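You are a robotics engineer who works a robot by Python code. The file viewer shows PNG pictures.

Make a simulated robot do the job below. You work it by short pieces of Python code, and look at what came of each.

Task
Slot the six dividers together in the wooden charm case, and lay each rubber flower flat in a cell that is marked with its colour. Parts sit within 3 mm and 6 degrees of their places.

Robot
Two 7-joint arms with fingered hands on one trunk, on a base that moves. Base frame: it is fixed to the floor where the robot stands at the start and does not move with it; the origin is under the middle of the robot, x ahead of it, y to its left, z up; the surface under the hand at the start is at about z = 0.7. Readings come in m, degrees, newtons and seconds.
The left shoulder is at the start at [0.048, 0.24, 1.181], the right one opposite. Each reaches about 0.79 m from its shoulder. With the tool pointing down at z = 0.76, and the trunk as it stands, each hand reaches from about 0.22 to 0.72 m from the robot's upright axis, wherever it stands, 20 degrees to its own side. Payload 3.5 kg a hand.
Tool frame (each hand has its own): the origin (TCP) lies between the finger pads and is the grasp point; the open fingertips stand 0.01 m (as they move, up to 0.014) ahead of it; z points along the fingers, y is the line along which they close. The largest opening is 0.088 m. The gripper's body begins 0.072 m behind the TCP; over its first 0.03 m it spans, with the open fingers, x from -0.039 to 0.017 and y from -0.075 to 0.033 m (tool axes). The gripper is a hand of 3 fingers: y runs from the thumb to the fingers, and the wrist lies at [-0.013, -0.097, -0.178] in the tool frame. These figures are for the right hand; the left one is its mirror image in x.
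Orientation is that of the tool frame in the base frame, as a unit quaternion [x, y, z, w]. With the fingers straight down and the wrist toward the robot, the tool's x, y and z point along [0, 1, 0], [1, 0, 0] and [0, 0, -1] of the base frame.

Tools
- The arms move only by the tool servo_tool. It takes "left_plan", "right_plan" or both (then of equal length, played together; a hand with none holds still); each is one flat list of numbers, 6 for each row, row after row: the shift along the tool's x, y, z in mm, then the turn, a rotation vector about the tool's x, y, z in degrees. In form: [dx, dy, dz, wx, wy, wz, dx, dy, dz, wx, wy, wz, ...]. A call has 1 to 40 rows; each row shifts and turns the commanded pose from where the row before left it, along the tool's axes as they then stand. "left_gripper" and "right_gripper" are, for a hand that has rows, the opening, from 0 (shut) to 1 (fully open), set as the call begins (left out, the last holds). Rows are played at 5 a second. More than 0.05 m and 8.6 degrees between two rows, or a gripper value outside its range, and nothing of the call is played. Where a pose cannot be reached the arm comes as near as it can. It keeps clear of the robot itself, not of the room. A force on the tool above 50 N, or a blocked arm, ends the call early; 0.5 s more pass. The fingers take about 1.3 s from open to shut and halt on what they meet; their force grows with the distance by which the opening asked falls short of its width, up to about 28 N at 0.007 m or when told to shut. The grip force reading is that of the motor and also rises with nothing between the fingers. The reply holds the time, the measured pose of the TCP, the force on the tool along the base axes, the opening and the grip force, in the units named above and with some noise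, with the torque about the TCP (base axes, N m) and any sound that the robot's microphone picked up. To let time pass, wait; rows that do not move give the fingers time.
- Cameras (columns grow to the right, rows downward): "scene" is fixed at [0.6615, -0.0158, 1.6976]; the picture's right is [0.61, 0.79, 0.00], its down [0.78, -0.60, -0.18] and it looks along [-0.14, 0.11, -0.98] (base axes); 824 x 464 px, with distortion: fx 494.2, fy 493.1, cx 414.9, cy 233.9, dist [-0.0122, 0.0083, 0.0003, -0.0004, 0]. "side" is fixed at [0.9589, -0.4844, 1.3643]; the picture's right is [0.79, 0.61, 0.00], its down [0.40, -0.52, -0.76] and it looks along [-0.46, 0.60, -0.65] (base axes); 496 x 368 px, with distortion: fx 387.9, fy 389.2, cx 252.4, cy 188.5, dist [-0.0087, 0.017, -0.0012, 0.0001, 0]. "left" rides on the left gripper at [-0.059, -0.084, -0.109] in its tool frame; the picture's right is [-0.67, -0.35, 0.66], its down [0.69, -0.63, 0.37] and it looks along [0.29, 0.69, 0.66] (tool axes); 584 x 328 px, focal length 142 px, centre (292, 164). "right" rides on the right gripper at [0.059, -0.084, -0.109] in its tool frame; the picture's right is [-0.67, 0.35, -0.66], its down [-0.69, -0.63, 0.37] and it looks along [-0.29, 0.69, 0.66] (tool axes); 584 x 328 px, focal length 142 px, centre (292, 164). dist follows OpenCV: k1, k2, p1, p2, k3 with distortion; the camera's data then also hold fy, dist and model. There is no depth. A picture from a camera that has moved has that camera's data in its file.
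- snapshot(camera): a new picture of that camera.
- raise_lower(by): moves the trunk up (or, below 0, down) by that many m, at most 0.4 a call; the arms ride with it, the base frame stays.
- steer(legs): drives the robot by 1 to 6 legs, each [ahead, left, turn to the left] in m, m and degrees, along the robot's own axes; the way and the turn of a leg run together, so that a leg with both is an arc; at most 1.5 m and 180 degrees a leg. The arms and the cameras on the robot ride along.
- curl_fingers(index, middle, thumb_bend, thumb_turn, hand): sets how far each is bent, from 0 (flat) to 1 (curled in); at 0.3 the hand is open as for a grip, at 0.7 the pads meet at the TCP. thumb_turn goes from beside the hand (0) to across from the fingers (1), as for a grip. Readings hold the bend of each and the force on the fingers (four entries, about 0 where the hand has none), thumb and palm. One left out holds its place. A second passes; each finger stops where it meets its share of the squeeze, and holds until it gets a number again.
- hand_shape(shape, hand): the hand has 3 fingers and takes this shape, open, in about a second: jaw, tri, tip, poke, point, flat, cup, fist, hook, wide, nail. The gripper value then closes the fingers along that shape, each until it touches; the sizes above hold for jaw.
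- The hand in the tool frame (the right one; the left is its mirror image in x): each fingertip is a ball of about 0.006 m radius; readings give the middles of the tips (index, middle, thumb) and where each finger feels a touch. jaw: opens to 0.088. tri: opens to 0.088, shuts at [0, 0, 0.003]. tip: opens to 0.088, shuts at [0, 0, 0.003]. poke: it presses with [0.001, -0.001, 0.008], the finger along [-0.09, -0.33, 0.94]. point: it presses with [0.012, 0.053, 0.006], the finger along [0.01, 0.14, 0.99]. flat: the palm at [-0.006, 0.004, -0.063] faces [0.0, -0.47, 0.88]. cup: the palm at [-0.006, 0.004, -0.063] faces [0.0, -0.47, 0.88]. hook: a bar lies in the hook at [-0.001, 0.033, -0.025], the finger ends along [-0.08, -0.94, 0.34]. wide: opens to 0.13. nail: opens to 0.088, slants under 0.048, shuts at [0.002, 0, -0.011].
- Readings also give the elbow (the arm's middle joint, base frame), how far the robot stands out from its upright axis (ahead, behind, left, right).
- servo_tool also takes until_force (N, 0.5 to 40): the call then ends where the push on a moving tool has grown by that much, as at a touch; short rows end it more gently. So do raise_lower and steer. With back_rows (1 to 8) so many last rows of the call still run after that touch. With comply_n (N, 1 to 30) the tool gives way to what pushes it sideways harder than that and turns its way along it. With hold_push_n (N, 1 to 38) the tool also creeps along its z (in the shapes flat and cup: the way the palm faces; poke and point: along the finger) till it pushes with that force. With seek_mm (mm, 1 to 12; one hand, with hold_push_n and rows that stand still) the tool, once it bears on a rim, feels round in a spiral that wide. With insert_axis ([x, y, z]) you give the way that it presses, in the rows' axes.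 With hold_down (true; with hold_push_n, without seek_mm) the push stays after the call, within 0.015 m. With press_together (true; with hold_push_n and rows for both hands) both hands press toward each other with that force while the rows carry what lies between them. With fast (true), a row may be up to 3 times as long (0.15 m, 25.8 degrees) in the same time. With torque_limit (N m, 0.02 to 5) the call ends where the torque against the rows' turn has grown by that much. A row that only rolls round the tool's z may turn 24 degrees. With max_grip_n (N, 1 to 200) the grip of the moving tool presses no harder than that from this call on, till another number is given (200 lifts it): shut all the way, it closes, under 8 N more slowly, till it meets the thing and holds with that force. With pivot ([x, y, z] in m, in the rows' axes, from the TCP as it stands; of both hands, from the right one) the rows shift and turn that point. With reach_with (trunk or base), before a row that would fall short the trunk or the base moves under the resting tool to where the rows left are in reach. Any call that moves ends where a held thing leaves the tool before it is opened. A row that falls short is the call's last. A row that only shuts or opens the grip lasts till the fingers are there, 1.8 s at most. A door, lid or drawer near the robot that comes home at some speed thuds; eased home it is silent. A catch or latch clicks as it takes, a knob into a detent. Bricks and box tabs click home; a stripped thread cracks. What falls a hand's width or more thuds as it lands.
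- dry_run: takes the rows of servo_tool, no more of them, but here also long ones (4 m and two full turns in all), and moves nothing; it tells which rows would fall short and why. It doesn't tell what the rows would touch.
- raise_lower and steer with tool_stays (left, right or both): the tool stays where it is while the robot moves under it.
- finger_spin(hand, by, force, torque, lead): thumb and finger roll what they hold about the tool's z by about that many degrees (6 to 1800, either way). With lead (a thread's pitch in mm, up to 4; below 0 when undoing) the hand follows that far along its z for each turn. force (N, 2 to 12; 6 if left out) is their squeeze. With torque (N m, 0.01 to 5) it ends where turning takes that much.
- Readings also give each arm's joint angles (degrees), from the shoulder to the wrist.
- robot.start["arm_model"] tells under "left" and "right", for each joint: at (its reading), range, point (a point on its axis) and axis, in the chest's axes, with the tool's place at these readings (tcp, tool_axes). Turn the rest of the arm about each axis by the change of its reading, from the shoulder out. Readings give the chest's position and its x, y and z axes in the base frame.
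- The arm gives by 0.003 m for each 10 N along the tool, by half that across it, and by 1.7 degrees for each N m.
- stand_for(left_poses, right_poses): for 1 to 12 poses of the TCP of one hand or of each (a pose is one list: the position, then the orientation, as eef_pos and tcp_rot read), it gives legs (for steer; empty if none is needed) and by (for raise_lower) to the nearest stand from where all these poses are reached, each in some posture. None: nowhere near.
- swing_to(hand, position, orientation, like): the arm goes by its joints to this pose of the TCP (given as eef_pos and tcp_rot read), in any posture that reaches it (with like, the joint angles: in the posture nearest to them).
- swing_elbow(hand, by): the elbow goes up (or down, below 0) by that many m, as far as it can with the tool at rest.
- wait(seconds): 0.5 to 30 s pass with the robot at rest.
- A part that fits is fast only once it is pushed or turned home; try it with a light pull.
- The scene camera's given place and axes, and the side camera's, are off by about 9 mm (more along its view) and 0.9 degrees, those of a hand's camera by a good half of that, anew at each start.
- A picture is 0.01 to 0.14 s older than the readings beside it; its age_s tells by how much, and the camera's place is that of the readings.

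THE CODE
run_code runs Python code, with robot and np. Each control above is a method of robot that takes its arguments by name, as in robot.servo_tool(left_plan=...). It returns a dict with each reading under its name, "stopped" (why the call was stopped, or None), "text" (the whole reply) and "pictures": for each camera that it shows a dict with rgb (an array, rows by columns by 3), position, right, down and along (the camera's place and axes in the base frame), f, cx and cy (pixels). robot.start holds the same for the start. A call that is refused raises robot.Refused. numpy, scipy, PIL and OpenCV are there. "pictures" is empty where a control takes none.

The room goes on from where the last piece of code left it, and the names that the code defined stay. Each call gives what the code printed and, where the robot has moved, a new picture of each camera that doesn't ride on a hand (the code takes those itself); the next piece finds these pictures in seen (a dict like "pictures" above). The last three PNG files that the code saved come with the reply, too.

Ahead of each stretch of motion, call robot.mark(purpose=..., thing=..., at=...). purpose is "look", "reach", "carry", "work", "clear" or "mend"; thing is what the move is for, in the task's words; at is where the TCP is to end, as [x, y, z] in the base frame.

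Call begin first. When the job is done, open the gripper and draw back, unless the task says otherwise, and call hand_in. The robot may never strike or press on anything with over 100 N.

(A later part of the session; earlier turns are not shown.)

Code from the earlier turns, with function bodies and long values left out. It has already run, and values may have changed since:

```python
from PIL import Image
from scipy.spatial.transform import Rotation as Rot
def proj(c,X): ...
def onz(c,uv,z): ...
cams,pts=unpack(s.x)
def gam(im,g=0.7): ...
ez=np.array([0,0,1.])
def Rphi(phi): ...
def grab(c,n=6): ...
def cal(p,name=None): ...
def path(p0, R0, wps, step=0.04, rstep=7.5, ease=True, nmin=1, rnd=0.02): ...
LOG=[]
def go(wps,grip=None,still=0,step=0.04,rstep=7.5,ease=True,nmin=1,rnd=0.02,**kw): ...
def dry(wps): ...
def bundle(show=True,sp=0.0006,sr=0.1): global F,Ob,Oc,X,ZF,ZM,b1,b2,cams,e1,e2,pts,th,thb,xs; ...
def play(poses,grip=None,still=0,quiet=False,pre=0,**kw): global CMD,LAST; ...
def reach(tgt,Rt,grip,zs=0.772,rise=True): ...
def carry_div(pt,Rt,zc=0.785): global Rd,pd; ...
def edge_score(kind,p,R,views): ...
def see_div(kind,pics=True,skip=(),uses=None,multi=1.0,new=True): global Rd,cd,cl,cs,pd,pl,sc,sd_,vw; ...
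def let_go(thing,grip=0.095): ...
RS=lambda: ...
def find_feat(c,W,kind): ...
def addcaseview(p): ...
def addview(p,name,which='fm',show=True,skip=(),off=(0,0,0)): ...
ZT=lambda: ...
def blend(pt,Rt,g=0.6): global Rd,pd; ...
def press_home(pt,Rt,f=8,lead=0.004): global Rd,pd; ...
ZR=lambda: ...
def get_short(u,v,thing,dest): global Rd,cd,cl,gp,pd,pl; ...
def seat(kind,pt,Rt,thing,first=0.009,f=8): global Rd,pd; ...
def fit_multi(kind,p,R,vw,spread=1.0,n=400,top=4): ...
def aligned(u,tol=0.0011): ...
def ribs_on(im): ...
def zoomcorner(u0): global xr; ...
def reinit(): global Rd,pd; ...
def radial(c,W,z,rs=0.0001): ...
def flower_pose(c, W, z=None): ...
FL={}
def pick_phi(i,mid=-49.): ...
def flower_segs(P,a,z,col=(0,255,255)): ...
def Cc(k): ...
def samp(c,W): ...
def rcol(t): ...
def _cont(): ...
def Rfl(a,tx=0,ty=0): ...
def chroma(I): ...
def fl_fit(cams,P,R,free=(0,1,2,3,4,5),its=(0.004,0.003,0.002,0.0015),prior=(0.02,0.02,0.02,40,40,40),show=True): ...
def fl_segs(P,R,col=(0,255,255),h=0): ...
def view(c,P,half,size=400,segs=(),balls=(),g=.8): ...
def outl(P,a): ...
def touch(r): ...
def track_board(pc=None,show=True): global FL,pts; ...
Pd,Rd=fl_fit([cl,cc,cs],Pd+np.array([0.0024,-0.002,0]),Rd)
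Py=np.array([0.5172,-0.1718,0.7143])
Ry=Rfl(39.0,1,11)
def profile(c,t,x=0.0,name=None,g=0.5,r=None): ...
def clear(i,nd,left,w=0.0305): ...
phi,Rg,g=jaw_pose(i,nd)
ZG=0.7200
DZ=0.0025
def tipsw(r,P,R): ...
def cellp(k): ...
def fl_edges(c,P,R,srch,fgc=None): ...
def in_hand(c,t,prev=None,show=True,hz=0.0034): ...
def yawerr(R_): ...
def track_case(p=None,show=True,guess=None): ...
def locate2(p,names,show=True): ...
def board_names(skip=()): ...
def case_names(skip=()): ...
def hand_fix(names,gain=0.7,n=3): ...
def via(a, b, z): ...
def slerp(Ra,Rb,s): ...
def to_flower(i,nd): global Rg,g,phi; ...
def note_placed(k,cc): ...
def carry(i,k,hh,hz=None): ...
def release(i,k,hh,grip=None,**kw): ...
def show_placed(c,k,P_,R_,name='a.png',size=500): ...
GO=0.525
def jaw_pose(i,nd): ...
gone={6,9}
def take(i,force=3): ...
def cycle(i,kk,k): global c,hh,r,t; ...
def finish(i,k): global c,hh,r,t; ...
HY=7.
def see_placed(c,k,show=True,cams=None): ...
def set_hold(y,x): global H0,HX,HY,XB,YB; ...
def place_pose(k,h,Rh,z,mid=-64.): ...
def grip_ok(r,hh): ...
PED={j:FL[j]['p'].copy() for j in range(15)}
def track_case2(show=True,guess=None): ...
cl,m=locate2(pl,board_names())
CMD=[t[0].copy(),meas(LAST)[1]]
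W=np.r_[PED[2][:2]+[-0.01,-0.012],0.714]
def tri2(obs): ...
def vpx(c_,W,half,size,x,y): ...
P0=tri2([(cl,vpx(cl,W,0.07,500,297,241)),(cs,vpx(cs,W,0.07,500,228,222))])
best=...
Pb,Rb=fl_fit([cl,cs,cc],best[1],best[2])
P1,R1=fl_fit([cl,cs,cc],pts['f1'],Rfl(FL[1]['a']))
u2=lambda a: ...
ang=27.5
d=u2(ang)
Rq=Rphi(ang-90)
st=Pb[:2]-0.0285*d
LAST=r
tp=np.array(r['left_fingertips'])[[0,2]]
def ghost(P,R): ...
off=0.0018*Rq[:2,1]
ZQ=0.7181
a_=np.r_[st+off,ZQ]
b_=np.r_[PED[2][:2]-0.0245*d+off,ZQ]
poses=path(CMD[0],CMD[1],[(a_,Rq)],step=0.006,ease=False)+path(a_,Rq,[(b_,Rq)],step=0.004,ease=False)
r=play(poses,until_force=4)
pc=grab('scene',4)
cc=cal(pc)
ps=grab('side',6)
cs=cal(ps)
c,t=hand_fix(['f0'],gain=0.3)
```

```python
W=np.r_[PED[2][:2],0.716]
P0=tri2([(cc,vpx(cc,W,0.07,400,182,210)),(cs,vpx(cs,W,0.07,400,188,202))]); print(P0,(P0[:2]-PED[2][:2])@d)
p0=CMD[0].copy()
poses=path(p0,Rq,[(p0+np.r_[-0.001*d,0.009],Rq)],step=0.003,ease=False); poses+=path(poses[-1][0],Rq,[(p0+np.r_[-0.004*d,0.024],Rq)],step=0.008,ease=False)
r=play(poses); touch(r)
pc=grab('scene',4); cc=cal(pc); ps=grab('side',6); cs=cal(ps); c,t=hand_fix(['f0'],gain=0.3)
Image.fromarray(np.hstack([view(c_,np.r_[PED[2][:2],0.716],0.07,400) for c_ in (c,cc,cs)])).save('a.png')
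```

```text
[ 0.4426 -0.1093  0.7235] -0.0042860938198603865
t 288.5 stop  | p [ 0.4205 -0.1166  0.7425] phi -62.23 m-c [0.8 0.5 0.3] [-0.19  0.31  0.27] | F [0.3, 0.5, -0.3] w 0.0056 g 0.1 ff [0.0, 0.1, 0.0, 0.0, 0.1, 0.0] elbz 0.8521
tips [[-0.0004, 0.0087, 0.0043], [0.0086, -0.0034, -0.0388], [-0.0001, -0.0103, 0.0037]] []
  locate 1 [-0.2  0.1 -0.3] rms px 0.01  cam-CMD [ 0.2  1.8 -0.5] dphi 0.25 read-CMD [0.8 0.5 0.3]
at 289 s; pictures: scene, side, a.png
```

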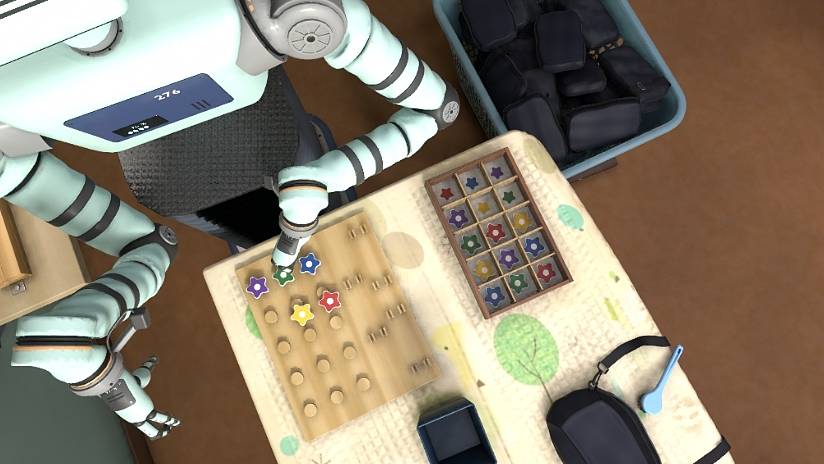

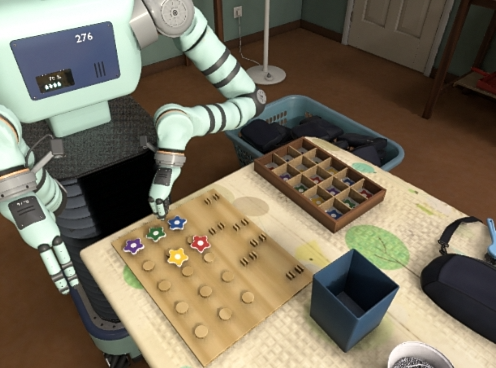

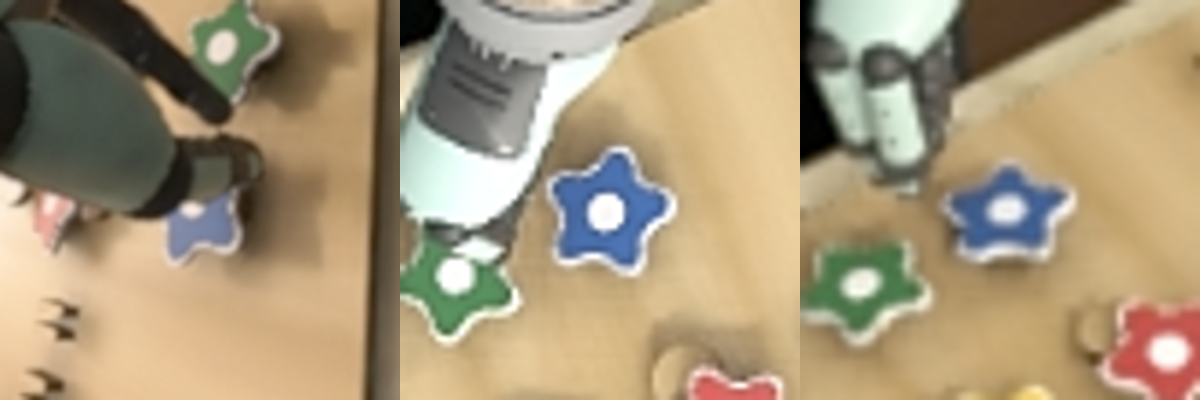

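```python
def refresh(j,cams,P0=None,a0=None):
    cc=cams[0]; P0=FL[j]['p'] if P0 is None else P0; f=None
    for q in [(0,0)]+[(np.cos(a),np.sin(a)) for a in np.arange(6)*np.pi/3]:
        f=find_feat(cc,np.r_[P0[:2]+0.004*np.array(q),ZF],'f')
        if f is not None: break
    P0=f[1] if f else np.r_[P0[:2],ZF]; a0=flower_pose(cc,P0) if a0 is None else a0
    P_,R_=fl_fit(cams,P0,Rfl(a0)); P2,R2=fl_fit([cc],P0,Rfl(a0),prior=(.01,.01,.0001,.5,.5,30),show=False)
    FL[j]['p']=np.r_[P2[:2],ZF]; FL[j]['a']=np.degrees(np.arctan2(R_[1,0],R_[0,0]))%72; pts['f%d'%j]=FL[j]['p'].copy(); print(j,FL[j],(FL[j]['p']-PED[j])*1e3)
refresh(2,[cc,cs])
Py,Ry=fl_fit([cc,cs],Py,Ry,prior=(.01,.01,.002,3,3,30)); Pd,Rd=fl_fit([cc,cs],Pd,Rd,prior=(.01,.01,.002,3,3,30))
def push_plan(P,R,j,jn,lat):
    a=np.degrees(np.arctan2(R[1,0],R[0,0])); fa=(a+36+36)%72-36      # the low side's normal
    n=u2(fa); l=u2(fa+90); s=P[:2]-0.0005*n+0.0255*n+lat*l; mv=PED[j][:2]-P[:2]; L=np.linalg.norm(mv)
    e=s+mv/L*(L-0.0025+0.0025)
    print('face',fa,'dist',L,'dir',np.degrees(np.arctan2(mv[1],mv[0])),'index to next pedestal',np.linalg.norm(s-0.006*l-PED[jn][:2]),'end to own',np.linalg.norm(e-PED[j][:2]))
    return Rphi(fa-90),s,e
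Rq,st,en=push_plan(Py,Ry,4,7,0.003); _=push_plan(Pd,Rd,5,8,0.003)
robot.mark(purpose='mend',thing='yellow flower',at=list(map(float,np.r_[en,0.719])))
r=go([(np.r_[st,0.744],Rq),(np.r_[st,0.733],Rq)],grip=0.0,step=0.035,rnd=0.008); touch(r)
c,t=hand_fix(board_names())
Py2,Ry2=fl_fit([c],Py,Ry,prior=(.01,.01,.0003,2,2,20))
tp=np.array(r['left_fingertips'])[[0,2]]
def circ(P,z,rad=0.012,col=(255,255,0)):
    W=[np.r_[P[:2]+rad*u2(a),z] for a in range(0,361,15)]; return [(W[q],W[q+1],col) for q in range(24)]
Image.fromarray(np.hstack([view(c,Py+[0.015,0,0],0.06,600,balls=ghost(*t)),view(c,Py+[0.015,0,0],0.06,600,fl_segs(Py,Ry)+circ(PED[7],0.7107)+circ(PED[4],0.7107),balls=ghost(np.r_[st,0.719],Rq))])).save('a.png')
```

```text
n [111, 101] P [ 0.446  -0.1042  0.7165] a 61.4 normal [-0.025  0.024  0.999] tilt 2.0 rms 0.21
2 {'p': array([ 0.4463, -0.104 ,  0.7176]), 'a': np.float64(61.3879439167507), 'col': 'blue'} [ 2.3576 -1.3995  0.    ]
n [112, 89] P [ 0.5175 -0.1714  0.7151] a 38.9 normal [ 0.264 -0.036  0.964] tilt 15.5 rms 0.27
n [119, 77] P [ 0.5296 -0.1142  0.714 ] a 27.9 normal [ 0.268 -0.023  0.963] tilt 15.6 rms 0.35
face 2.880483158104113 dist 0.022124802881457472 dir 175.0182974722463 index to next pedestal 0.018016479258220256 end to own 0.025179356624028374
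face -8.09530519061218 dist 0.023169286730744146 dir -176.58182551760774 index to next pedestal 0.01733553370678869 end to own 0.025179356624028298
t 290.2 stop  | p [ 0.5423 -0.1647  0.7311] phi -86.91 m-c [-0.   2.5 -1.9] [-0.12  0.34  0.21] | F [0.2, 0.4, 0.7] w 0.0002 g 2.6 ff [0.0, 0.1, 0.0, 0.1, 0.0, 0.1] elbz 0.9103
tips [[-0.002, 0.0038, 0.0042], [0.0069, -0.0038, -0.0435], [0.0003, -0.004, 0.0034]] []
  locate 3 [-0.7  0.1 -0.2] rms px 0.15  cam-CMD [-1.1  1.7 -0.8] dphi 0.23 read-CMD [-0.   2.5 -1.9]
n [98] P [ 0.5175 -0.1723  0.714 ] a 39.5 normal [0.247 0.041 0.968] tilt 14.5 rms 0.27
at 290 s; pictures: scene, side, a.png
```

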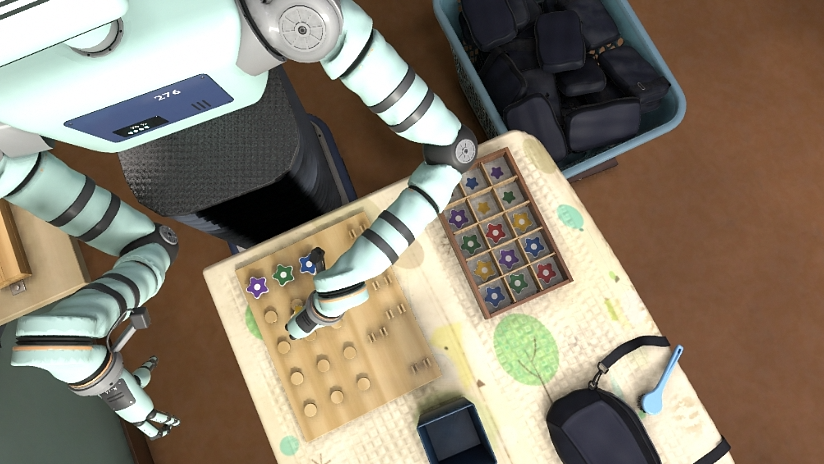

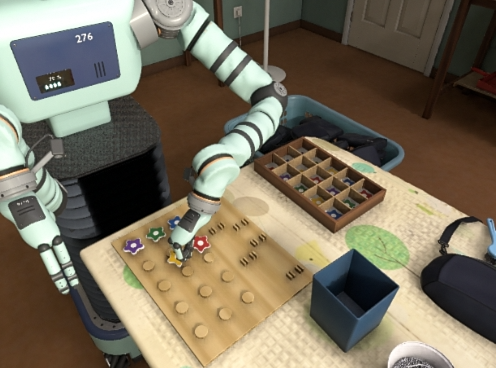

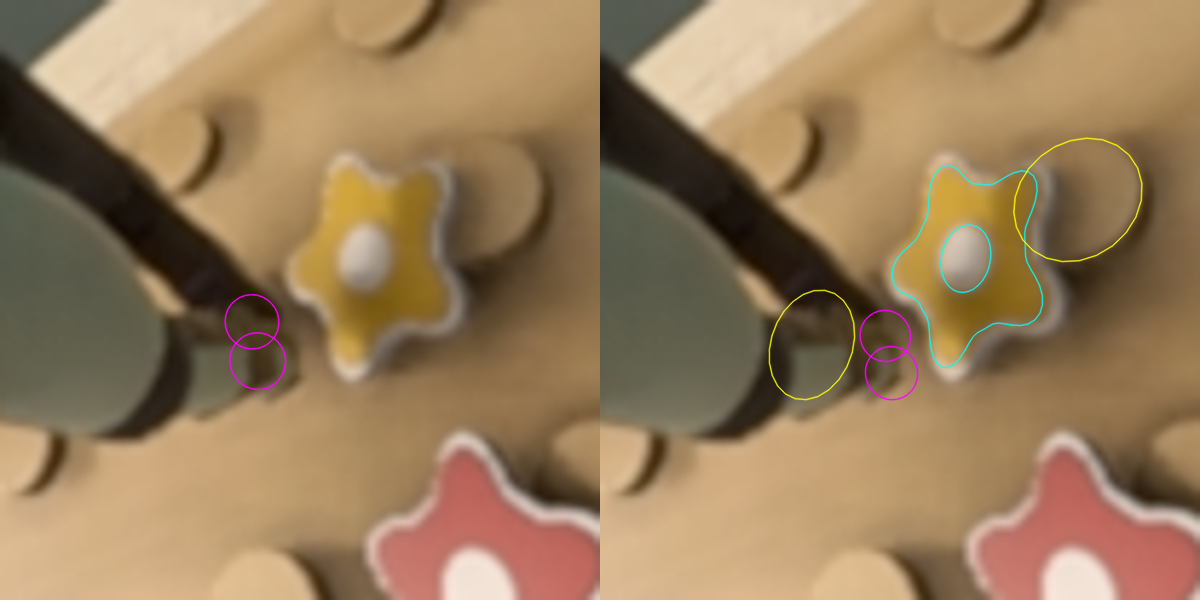

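```python
def push_plan(P,R,j,lat=0.001,end=0.0262):
    a=np.degrees(np.arctan2(R[1,0],R[0,0])); fa=(a+36+36)%72-36
    n=u2(fa); l=u2(fa+90); s=P[:2]+0.0255*n+lat*l; mv=PED[j][:2]-P[:2]; L=np.linalg.norm(mv); mv=mv/L*0.5-0.5*n; mv/=np.linalg.norm(mv)
    return Rphi(fa-90+8),s,s+mv*(L+0.0255-end),mv
def push(Rq,st,en,mv,z=0.7185):
    a_=np.r_[st,z]; b_=np.r_[en,z]
    poses=path(CMD[0],CMD[1],[(np.r_[st,z+0.007],Rq),(a_,Rq)],step=0.005,ease=False,rnd=0.002)
    r=play(poses,until_force=3.5,quiet=True); touch(r)
    if r['stopped']: return r
    r=play(path(a_,Rq,[(b_,Rq)],step=0.0045,ease=False),until_force=4,quiet=True); touch(r)
    return r
Py=(Py+Py2)/2
Rq,st,en,mv=push_plan(Py,Ry,4); r=push(Rq,st,en,mv)
pc=grab('scene',4); cc=cal(pc); ps=grab('side',6); cs=cal(ps); c,t=hand_fix(board_names(),gain=0.3)
Image.fromarray(np.hstack([view(c_,np.r_[PED[4][:2],0.716],0.06,400,circ(PED[4],0.7107)) for c_ in (c,cc,cs)])).save('a.png')
```

```text
tips [[-0.002, 0.0038, 0.0042], [0.0069, -0.0038, -0.0435], [0.0003, -0.004, 0.0034]] []
tips [[-0.002, 0.0038, 0.0042], [0.0069, -0.0038, -0.0435], [0.0003, -0.004, 0.0034]] []
  locate 3 [-0.3 -0.3  0.9] rms px 0.21  cam-CMD [ 1.6 -0.9  0.7] dphi 0.03 read-CMD [ 1.9 -1.1  0.5]
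at 293 s; pictures: scene, side, a.png
```

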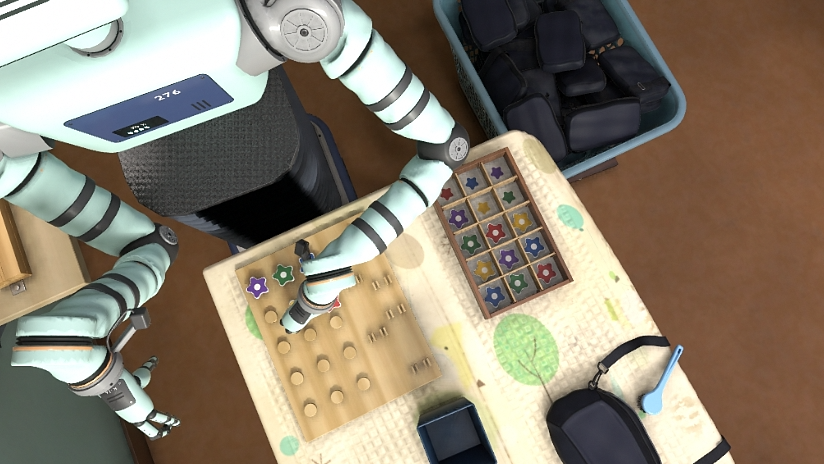

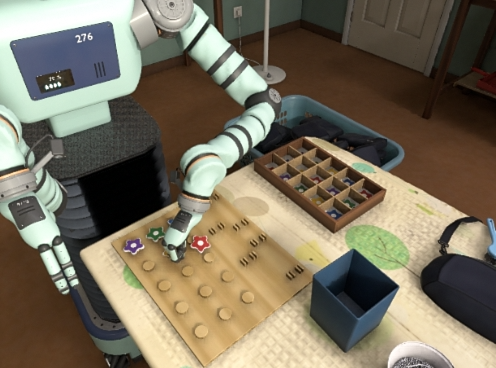

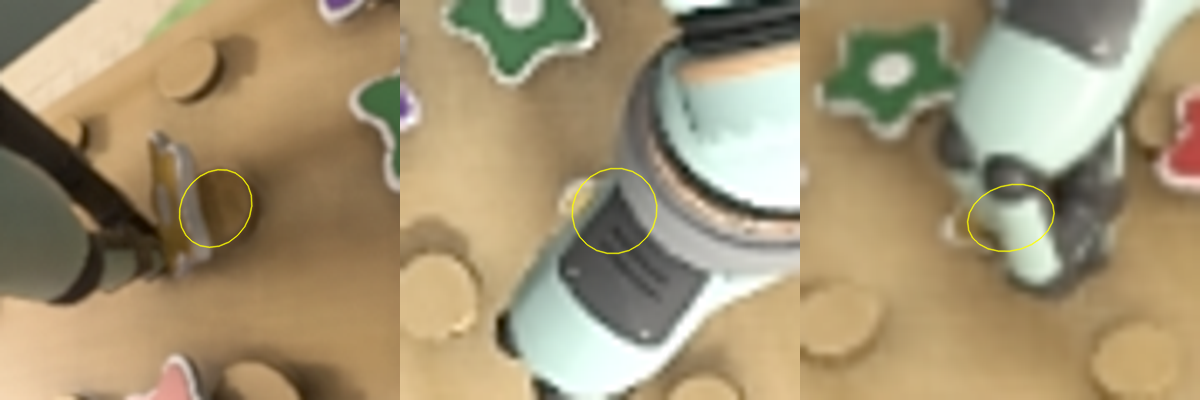

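```python
def ease_up(Rq,mv):
    p0=CMD[0].copy()
    poses=path(p0,Rq,[(p0+np.r_[0.0005*mv,0.009],Rq)],step=0.003,ease=False)
    return poses
poses=ease_up(Rq,mv); Rq2,st2,en2,mv2=push_plan(Pd,Rd,5)
play(poses,quiet=True)
robot.mark(purpose='mend',thing='red flower',at=list(map(float,np.r_[en2,0.719])))
r=go([(np.r_[CMD[0][:2]-0.002*mv,0.740],Rq),(np.r_[st2,0.742],Rq2),(np.r_[st2,0.733],Rq2)],step=0.025,rnd=0.008); touch(r)
Rq,st,en,mv=Rq2,st2,en2,mv2
pc=grab('scene',4); cc=cal(pc); ps=grab('side',6); cs=cal(ps); c,t=hand_fix(board_names())
Pd2,Rd2=fl_fit([c],Pd,Rd,prior=(.01,.01,.0003,2,2,20))
Image.fromarray(np.hstack([view(c,np.r_[PED[4][:2],0.716],0.06,600,circ(PED[4],0.7107)),view(c,Pd+[0.015,0,0],0.06,600,fl_segs(Pd,Rd)+circ(PED[8],0.7107)+circ(PED[5],0.7107),balls=ghost(np.r_[st,0.7185],Rq))])).save('a.png')
```

```text
t 295.4 stop  | p [ 0.5568 -0.1166  0.733 ] phi -90.11 m-c [1.9 0.2 0. ] [-0.34  0.34 -0.02] | F [-0.1, -1.7, -0.5] w 0.0002 g 2.8 ff [0.0, 0.0, 0.1, 0.1, 0.0, 0.0] elbz 0.9281
tips [[-0.002, 0.0038, 0.0042], [0.0069, -0.0038, -0.0435], [0.0003, -0.004, 0.0034]] []
  locate 2 [-0.1  0.5 -0.2] rms px 0.11  cam-CMD [ 1.8 -0.3  0.6] dphi -0.10 read-CMD [1.9 0.2 0. ]
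n [105] P [ 0.5299 -0.1153  0.7133] a 26.7 normal [0.25  0.001 0.968] tilt 14.5 rms 0.30
at 295 s; pictures: scene, side, a.png
```

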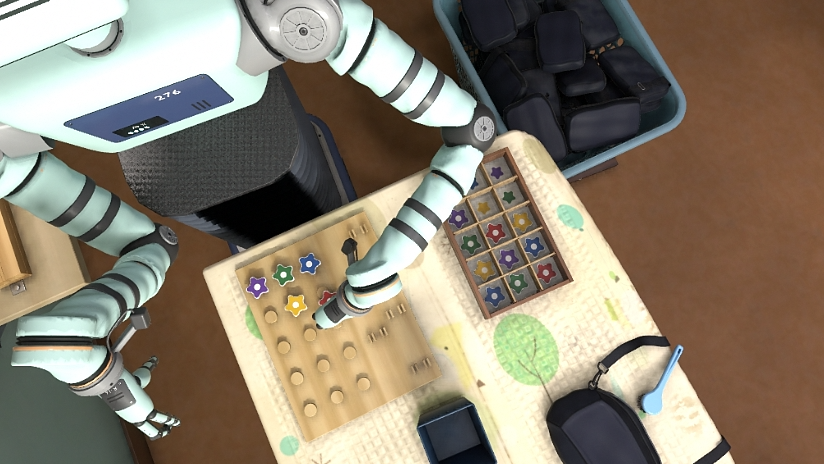

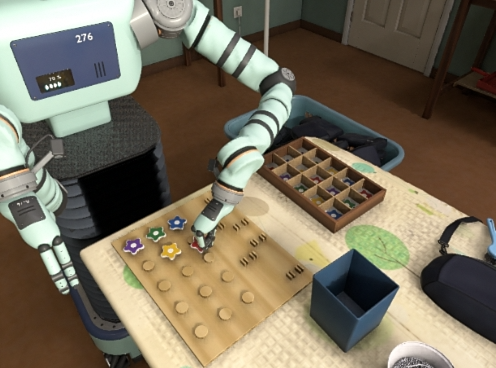

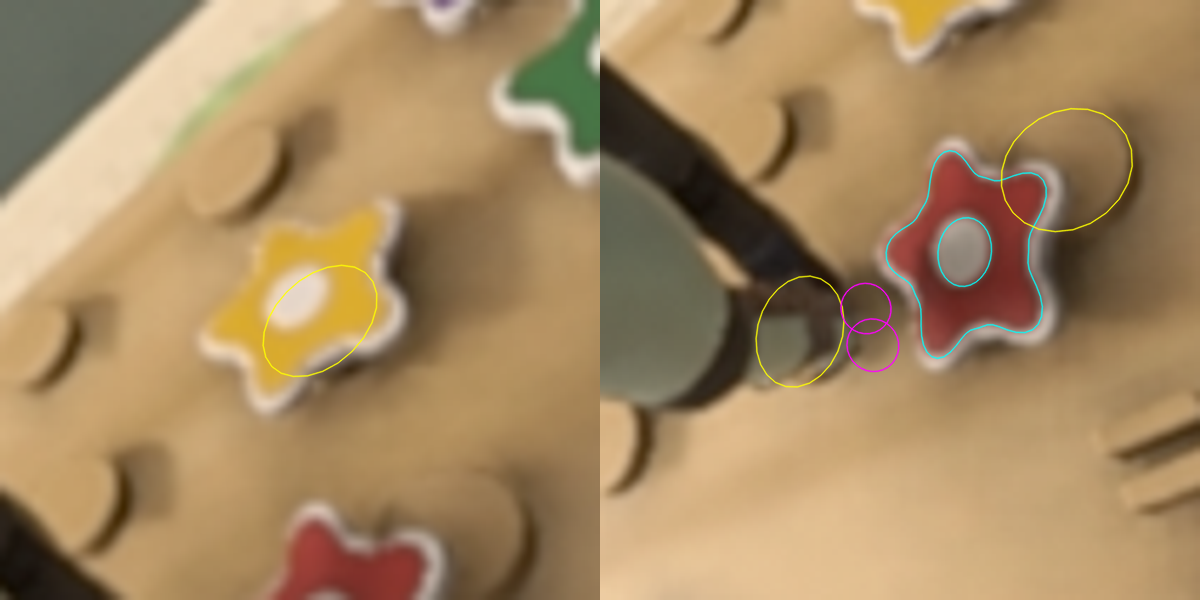

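```python
Pd=(Pd+Pd2)/2; Rq_,st,en,mv=push_plan(Pd,Rd,5); r=push(Rq,st,en,mv)
if not r['stopped']:
    poses=ease_up(Rq,mv); poses+=path(poses[-1][0],Rq,[(np.r_[poses[-1][0][:2]-0.002*mv,0.744],Rq)],step=0.009,ease=False)
    r=play(poses)
pc=grab('scene',4); cc=cal(pc); ps=grab('side',6); cs=cal(ps); c,t=hand_fix(board_names())
Image.fromarray(np.hstack([view(c_,np.r_[PED[5][:2],0.716],0.08,400,circ(PED[5],0.7107)) for c_ in (c,cc,cs)])).save('a.png')
```

```text
t 297.0 stop stopped in row 4 (left hand): the force on the tool changed by as much as was asked; the c | p [ 0.5545 -0.1178  0.7189] phi -90.00 m-c [-0.6 -0.4 -0. ] [-0.34  0.34  0.1 ] | F [-0.3, 0.5, 3.9] w 0.0002 g 3.1 ff [0.0, 0.1, 0.1, 0.1, 0.0, 0.1] elbz 0.9244
tips [[-0.002, 0.0038, 0.0042], [0.0069, -0.0038, -0.0435], [0.0003, -0.004, 0.0034]] []
  locate 3 [-0.1  0.7  0.6] rms px 0.12  cam-CMD [-0.5 -0.6 -0.3] dphi 0.03 read-CMD [-0.6 -0.4 -0. ]
at 297 s; pictures: scene, side, a.png
```

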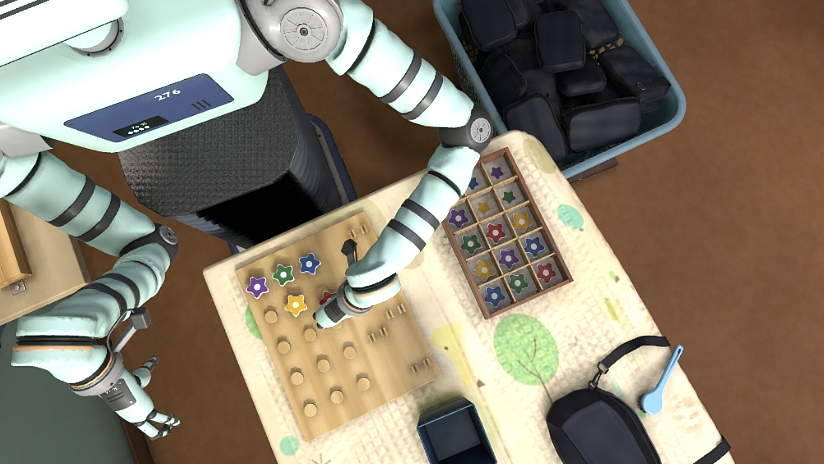

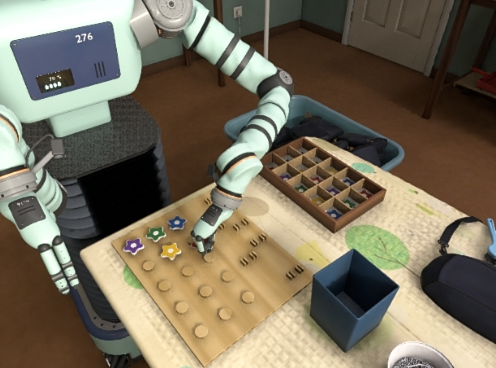

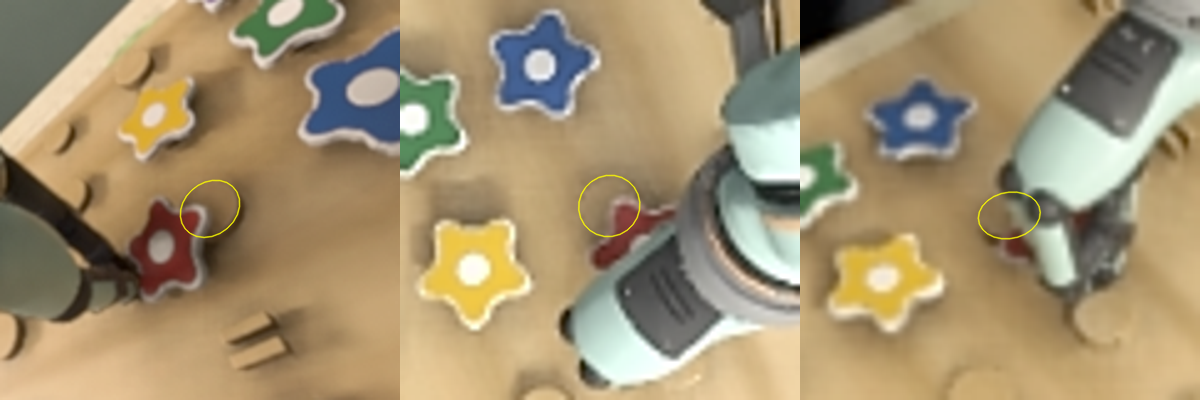

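```python
p0=CMD[0].copy(); a_=np.r_[p0[:2]+0.002*mv,p0[2]+0.0012]; b_=np.r_[en,p0[2]+0.0008]
r=play([(a_,Rq)]+path(a_,Rq,[(b_,Rq)],step=0.0045,ease=False),until_force=5); touch(r)
c,t=hand_fix(board_names(),gain=0.3); im=[view(c,np.r_[PED[5][:2],0.716],0.06,400,circ(PED[5],0.7107))]
if not r['stopped']:
    poses=ease_up(Rq,mv); poses+=path(poses[-1][0],Rq,[(np.r_[poses[-1][0][:2]-0.002*mv,0.744],Rq)],step=0.009,ease=False)
    r=play(poses)
pc=grab('scene',4); cc=cal(pc); ps=grab('side',6); cs=cal(ps); c,t=hand_fix(board_names())
Image.fromarray(np.hstack(im+[view(c_,np.r_[PED[5][:2],0.716],0.08,400,circ(PED[5],0.7107)) for c_ in (c,cc)])).save('a.png')
```

```text
t 298.6 stop  | p [ 0.5334 -0.1179  0.719 ] phi -90.00 m-c [ 0.9 -1.7 -0.5] [-0.34  0.34  0.1 ] | F [0.4, -0.2, -0.2] w 0.0002 g 3.0 ff [0.0, 0.1, 0.0, 0.0, 0.0, 0.0] elbz 0.9178
tips [[-0.002, 0.0038, 0.0042], [0.0069, -0.0038, -0.0435], [0.0003, -0.004, 0.0034]] []
  locate 3 [ 0.1 -0.   0.5] rms px 0.12  cam-CMD [ 0.3 -0.5  0.3] dphi 0.09 read-CMD [ 0.9 -1.7 -0.5]
t 300.2 stop  | p [ 0.5353 -0.117   0.7432] phi -90.00 m-c [ 1.2 -0.6 -0.8] [-0.34  0.34  0.1 ] | F [0.4, 0.6, 0.3] w 0.0002 g 2.5 ff [0.1, 0.1, 0.0, 0.0, 0.0, 0.0] elbz 0.9278
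  locate 3 [-0.2  0.3  0.8] rms px 0.11  cam-CMD [ 0.1 -1.   0.1] dphi -0.01 read-CMD [ 1.2 -0.6 -0.8]
at 300 s; pictures: scene, side, a.png
```

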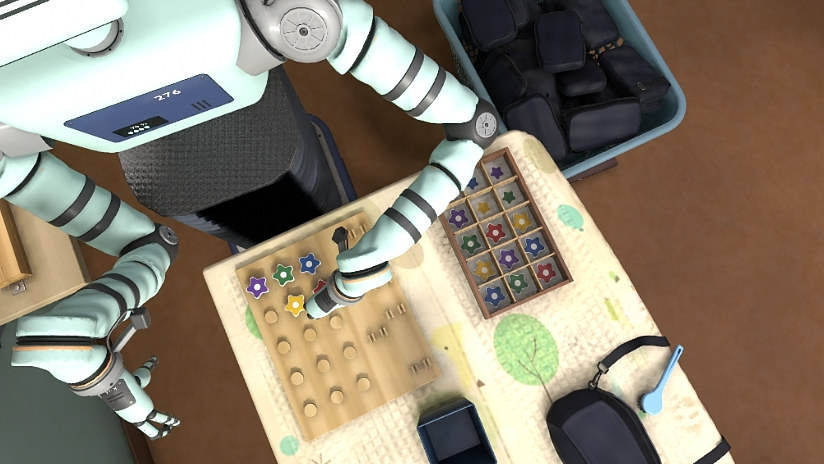

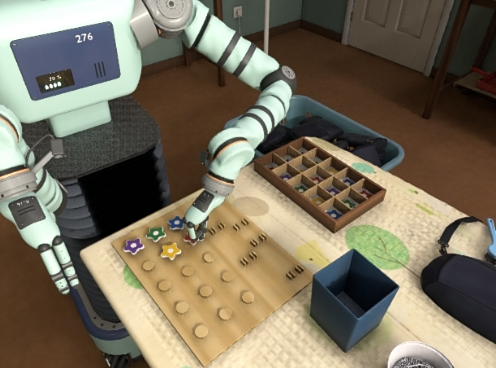

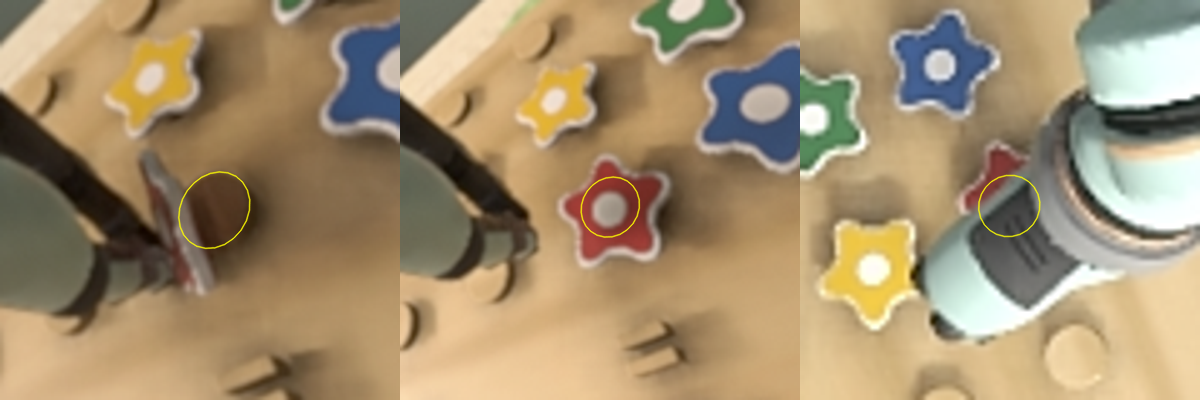

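```python
TILT={}
for j in (0,1,2): refresh(j,[cc,cs],a0=FL[j]['a'])
refresh(4,[cc,cs],P0=np.array(onz(cc,np.array([295.,305.]),ZF)).ravel())
f=find_feat(c,np.r_[PED[5][:2]+[0,0.002],0.717],'f'); print(f)
P_,R_=fl_fit([c],f[1],Rfl(flower_pose(c,f[1])),prior=(.01,.01,.0002,1,1,30))
FL[5]['p']=np.r_[P_[:2],ZF]; FL[5]['a']=np.degrees(np.arctan2(R_[1,0],R_[0,0]))%72; pts['f5']=FL[5]['p'].copy(); print(FL[5],(FL[5]['p']-PED[5])*1e3)
set_hold(7.,0.0035)
def grip_ok(r,hh):
    rv=np.degrees(Rot.from_matrix(hh[1]).as_rotvec()); ff=r['left_finger forces']
    return 0.028<r['left_width']<0.040 and ff[4]>1.0 and min(ff[0],ff[1])>0.45 and 0<hh[0][0]<0.009 and -3<rv[2]<19 and np.abs(rv[:2]).max()<7 and len(hh[4])>30
left=[q for q in range(15) if q not in gone]; print(left)
for j in left:
    for k_ in (0,-1,-2,-3):
        nd=FL[j]['a']+36+72*k_
        if -112<nd+HY<10: print(j,FL[j]['col'],k_,round(nd+HY,1),clear(j,nd,left,w=0.029))
```

```text
n [109, 104] P [ 0.4214 -0.2104  0.7169] a 33.9 normal [ 0.    -0.001  1.   ] tilt 0.1 rms 0.22
0 {'p': array([ 0.4215, -0.2103,  0.7176]), 'a': np.float64(33.9273769831311), 'col': 'purple'} [0.1988 0.2158 0.    ]
n [117, 99] P [ 0.4328 -0.1562  0.7173] a 26.5 normal [ 0.018 -0.027  0.999] tilt 1.8 rms 0.23
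1 {'p': array([ 0.4329, -0.1562,  0.7176]), 'a': np.float64(26.493255430253523), 'col': 'green'} [0.2512 0.2225 0.    ]
n [103, 83] P [ 0.446  -0.1043  0.7166] a 61.0 normal [-0.045  0.017  0.999] tilt 2.8 rms 0.24
2 {'p': array([ 0.4463, -0.1041,  0.7176]), 'a': np.float64(61.03833562054557), 'col': 'blue'} [ 2.3403 -1.4331  0.    ]
n [104, 92] P [ 0.4953 -0.1709  0.7175] a 37.2 normal [0.02  0.009 1.   ] tilt 1.3 rms 0.22
4 {'p': array([ 0.4953, -0.1709,  0.7176]), 'a': np.float64(37.226340134691924), 'col': 'yellow'} [-0.1514 -1.413   0.    ]
(array([334.324 , 183.7332]), array([ 0.5061, -0.1113,  0.717 ]), np.float64(138.72))
n [117] P [ 0.506  -0.1118  0.7153] a 24.1 normal [0.011 0.018 1.   ] tilt 1.2 rms 0.35
{'p': array([ 0.506 , -0.1118,  0.7176]), 'a': np.float64(24.12897126937835), 'col': 'red'} [-0.442   3.8086  0.    ]
[0, 1, 2, 4, 5]
0 purple -1 4.9 {}
0 purple -2 -67.1 {}
1 green -1 -2.5 {}
1 green -2 -74.5 {(0, 'I'): 1.5}
2 blue -2 -40.0 {}
2 blue -3 -112.0 {(1, 'I'): -1.2, (1, 'M'): -1.0}
4 yellow -1 8.2 {}
4 yellow -2 -63.8 {}
5 red -1 -4.9 {(2, 'T'): 0.6}
5 red -2 -76.9 {}
at 300 s; pictures: none, as the robot has not moved
```

```python
FL[5]['p']=np.array([0.5061,-0.1114,ZF]); pts['f5']=FL[5]['p'].copy()
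def to_flower(i,nd,shape=False):
    global phi,Rg,g,LAST
    phi,Rg,g=jaw_pose(i,nd); name=FL[i]['col']+' flower'
    robot.mark(purpose='reach',thing=name,at=list(map(float,np.r_[g,ZG])))
    if LAST['left_shape']!='jaw': LAST=robot.hand_shape(shape='jaw',hand='left')
    p0,R0=CMD[0].copy(),CMD[1].copy()
    if np.linalg.norm(p0[:2]-g)<0.08: r=go([(np.r_[g,0.743],Rg),(np.r_[g,0.736],Rg)],grip=GO,step=0.015,rnd=0.006,quiet=True,still=1)
    else:
        w=[(np.r_[p0[:2],0.766],R0)] if p0[2]<0.757 else []
        w+=[(q,slerp(R0,Rg,s)) for q,s in via(p0,g,0.768)]
        r=go(w+[(np.r_[g,0.757],Rg),(np.r_[g,0.736],Rg)],grip=GO,step=0.045,rnd=0.018,quiet=True)
    c,t=hand_fix(board_names())
    P_,R_=fl_fit([c],pts['f%d'%i],Rfl(FL[i]['a']),prior=(.01,.01,.0001,1,1,30),its=(.003,.002,.0015),show=False)
    da=(np.degrees(np.arctan2(R_[1,0],R_[0,0]))-FL[i]['a']+36)%72-36
    print('  target seen',np.round((P_-pts['f%d'%i])*1e3,1),'da %.1f'%da,'w',r['left_width'],'elbz',r['left_elbow'][2]); touch(r)
    return c,t,P_,da
cycle(5,-2,0)
```

```text
locate 5 [-0.2  0.1  0.4] rms px 0.12  cam-CMD [ 0.4  0.8 -0.2] dphi 0.15 read-CMD [ 0.7  1.1 -0.7]
  target seen [-0.4  0.6 -0. ] da 1.0 w 0.0463 elbz 0.9089
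tips [[-0.0051, 0.0287, 0.0039], [0.0085, 0.0295, 0.0034], [0.0001, -0.0293, 0.0033]] []
tips [[-0.0052, 0.0197, 0.0028], [0.0088, 0.0223, 0.0029], [0.0, -0.0241, 0.0029]] ['left_touch: [[-0.0041, 0.014, 0.0025], [0.0098, 0.0176, 0.003], [0.0023, -0.0204, 0.0026]]']
  w 0.0322 [1.2, 1.5, 0.0, 0.0, 2.4, 0.1]
  locate 4 [-0.3  0.2  0.7] rms px 0.03  cam-CMD [-0.9  0.2 -0.2] dphi 0.20 read-CMD [-0.7  0.2 -0.3]
  in hand [ 7.4 -0.5  3.1] rot [-0.5  0.4 11.8] n 64
case 15 shift [ 0. -0.] 0.004 rms mm 0.08
tips [[-0.0042, 0.0183, 0.0035], [0.0086, 0.0224, 0.0029], [0.0, -0.0241, 0.0029]] ['left_touch: [[-0.0037, 0.0141, 0.0032], [0.0108, 0.0173, 0.0033], [0.0026, -0.0186, 0.0035]]']
  no landmarks
  cam-CMD [-1.7 -1.  -1.5] dphi 0.02 read-CMD [-0.4  0.1 -3.1]
  in hand [ 8.9 -0.7  3.1] rot [ 0.5  0.8 12.5] n 54
t 309.5 stop stopped in row 2 (right hand): the arm was blocked (arm near the robot's body); the comman | p [0.4897 0.1957 0.7529] phi -57.84 m-c [ 1.2  0.  -0. ] [-0.41  0.6  -0.31] | F [-0.1, -0.5, 0.1] w 0.031 g 2.9 ff [1.0, 1.8, 0.1, 0.1, 2.8, 0.0] elbz 1.1777
   >> stops so far: 1
  no landmarks
  cam-CMD [ 1.1  0.5 -0. ] dphi -0.21 read-CMD [ 1.2  0.  -0. ]
  in hand [ 8.9 -0.8  3.1] rot [ 0.5  0.4 12.4] n 57
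  flower-mark (case axes) [ 0.6  0.5 46.8] yaw -2.1 phi -57.4 w 0.031 [1.0, 1.8, 0.1, 0.1, 2.8, 0.0]
tips [[-0.0053, 0.0279, 0.0023], [0.009, 0.0292, 0.0039], [0.0, -0.0306, 0.0033]] []
  no landmarks
  cam-CMD [ 1.1  0.6 -0.2] dphi -0.18 read-CMD [ 1.1  0.2 -0.1]
  cell 0 off [-1.1  0.1  5.7] yaw 1.9 tilt 1.4 n 52
  drift in tool axes [-0.9 -0.9] yaw 4.0
at 311 s; pictures: scene, side, a.png
```

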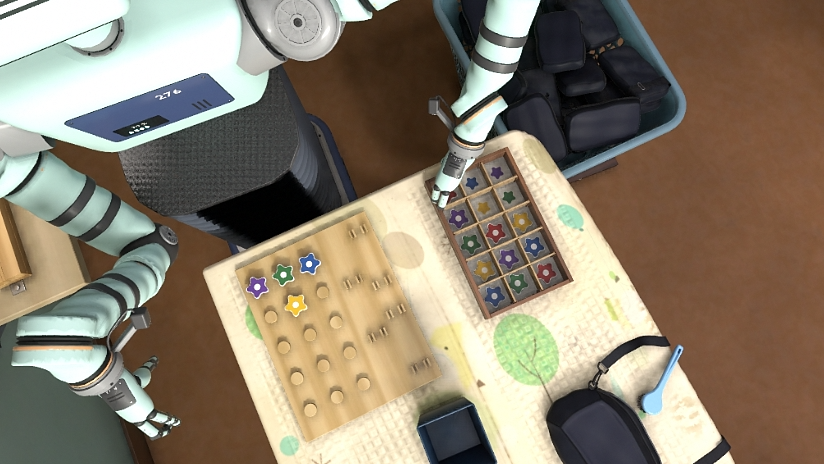

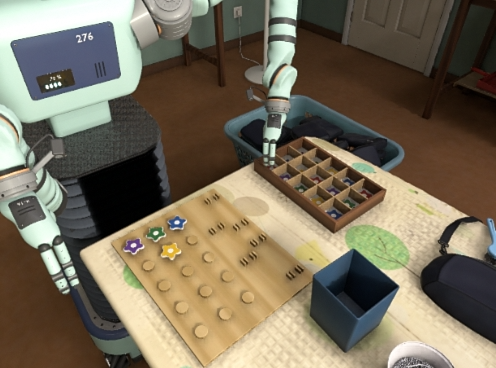

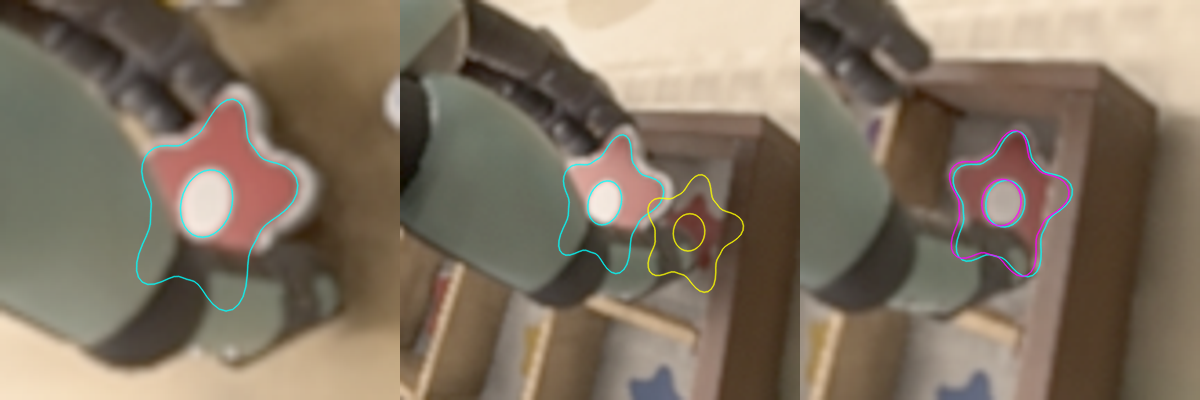

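```python
print(LAST['text']); print(LOG[-2][3])
pc=grab('scene',3); ps=grab('side',4)
Image.fromarray(gam(ps['rgb'],0.8)).resize((992,736),Image.BICUBIC).save('a.png')
```

```text
time: 310.9
left_eef_pos: [0.4896, 0.1959, 0.7528]
left_tcp_rot: [0.961, 0.277, -0.006, 0.002]
left_ft_force: [0.2, 0.6, 1.3]
left_mean force: [0.14, 0.14, 0.02]
left_torque: [0.01, -0.01, 0.05]
left_width: 0.0449
left_grip_force: 0.0
left_shape: jaw
left_bend: [0.49, 0.49, 0.49, 1.0]
left_finger forces: [0.0, 0.0, 0.1, 0.0, 0.0, 0.1]
left_fingertips: [[-0.0053, 0.0279, 0.0023], [0.009, 0.0292, 0.0039], [0.0, -0.0306, 0.0033]]
left_joint angles: [60.0, 112.1, -106.2, 129.0, 43.7, 3.8, 19.5]
left_elbow: [0.3469, 0.3962, 1.1777]
right_eef_pos: [0.5143, -0.3761, 0.9047]
right_tcp_rot: [0.798, 0.603, -0.006, -0.009]
right_ft_force: [-0.3, -0.4, 0.2]
right_mean force: [-0.1, -0.07, 0.05]
right_torque: [0.0, 0.0, 0.02]
right_width: 0.0879
right_grip_force: 0.0
right_shape: jaw
right_bend: [0.3, 0.3, 0.3, 0.97]
right_finger forces: [0.0, 0.0, 0.0, 0.0, 0.0, 0.0]
right_fingertips: [[0.0049, 0.049, 0.0009], [-0.0089, 0.0501, 0.0034], [0.0003, -0.0498, 0.0001]]
right_joint angles: [41.2, -12.0, 7.6, 129.4, 55.5, -163.6, 66.1]
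right_elbow: [0.2836, -0.3005, 0.8396]
left joints allow a turn about the tool's z of: [0.0, 0.0]
trunk travel left (down, up): [-0.177, 0.277]
robot x, y, heading: [0.1011, -0.0848, -16.0]
stands out: [0.542, 0.256, 0.597, 0.312]
chest position: [0.1331, -0.0926, 1.0971]
chest axes: [[0.9417, -0.267, -0.2045], [0.2725, 0.9622, -0.0015], [0.1971, -0.0543, 0.9789]]
stops so far: 1
stopped in row 2 (right hand): the arm was blocked (arm near the robot's body); the commanded pose is now the measured one
at 311 s; pictures: a.png
```

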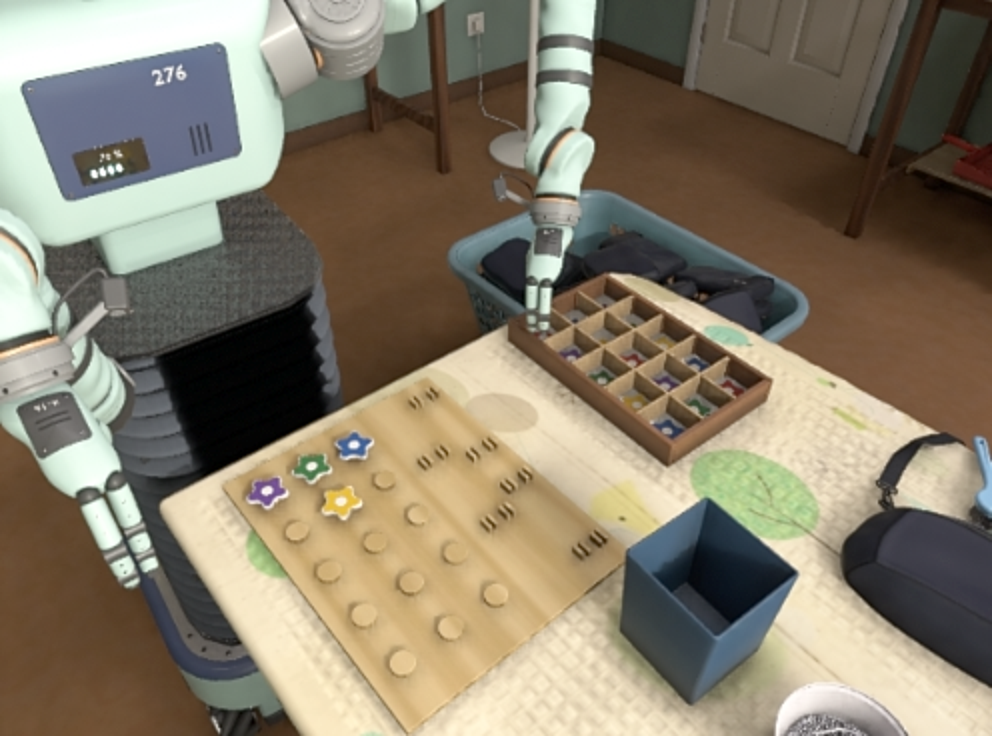

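```python
am=robot.start['arm_model']
print([ (j['range']) for j in am['left']['joints']] if 'joints' in am['left'] else am['left'])
for j,k_ in ((4,4),(2,1),(1,5),(0,2)):
    ph_,R_,g_=jaw_pose(j,FL[j]['a']+36-144)
    print(j,dry([(np.r_[CMD[0][:2],0.766],CMD[1]),(np.r_[g_,0.757],R_),(np.r_[g_,0.72],R_)]).split('left fingertips')[0])
    print(k_,dry([(np.r_[CMD[0][:2],0.766],CMD[1]),(np.r_[cellp(k_)[:2],0.76],Rphi(-58)),(np.r_[cellp(k_)[:2],0.748],Rphi(-58))]).split('left fingertips')[0])
q=lambda R:list(map(float,Rot.from_matrix(R).as_quat()))
poses=[list(map(float,np.r_[cellp(k_)[:2],0.748]))+q(Rphi(-58)) for k_ in (1,2,4,5)]+[list(map(float,np.r_[FL[j]['p'][:2],0.72]))+q(Rphi(-65)) for j in (0,1,2,4)]
print(robot.stand_for(left_poses=poses)['text'])
```

```text
{'at': [21.1, -5.88, -3.05, 129.46, 40.73, -136.1, 53.89], 'range': [[-66.0, 170.0], [-23.0, 147.0], [-147.0, 147.0], [2.0, 144.0], [-164.0, 164.0], [-164.0, 164.0], [-172.0, 172.0]], 'point': [[0.0371, 0.1729, 0.001], [0.0443, 0.2399, 0.0023], [0.0744, 0.229, -0.0822], [0.1714, 0.199, -0.2692], [0.2416, 0.1892, -0.2045], [0.3389, 0.1802, -0.0365], [0.3765, 0.1802, -0.0767]], 'axis': [[0.0007, -0.9553, -0.2956], [0.9322, -0.1064, 0.3461], [-0.3334, 0.1206, 0.935], [-0.1907, -0.9799, 0.0584], [-0.5009, 0.046, -0.8643], [-0.8527, -0.5104, -0.1117], [-0.6823, -0.0001, 0.7311]], 'slides': [False, False, False, False, False, False, False], 'tcp': [0.4539, 0.1676, -0.2032], 'tool_axes': [[0.0, 1.0, 0.0], [0.9945, 0.0, 0.1049], [0.1049, 0.0001, -0.9945]]}
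4 every row is in reach

4 every row is in reach

2 left hand would fall short: row 6, 7, 8, 9, 10, 11 (row 6: joint 1, 2 at its end (1 is at the shoulder); short by 0.027 m and 2.0 degrees; another posture of the arm reaches the last pose; with reach_with the robot looks for a place from which the rows are in reach)

1 every row is in reach

1 every row is in reach

5 every row is in reach

0 every row is in reach

2 every row is in reach

legs: []
by: 0.0
at 311 s; pictures: scene, side
```

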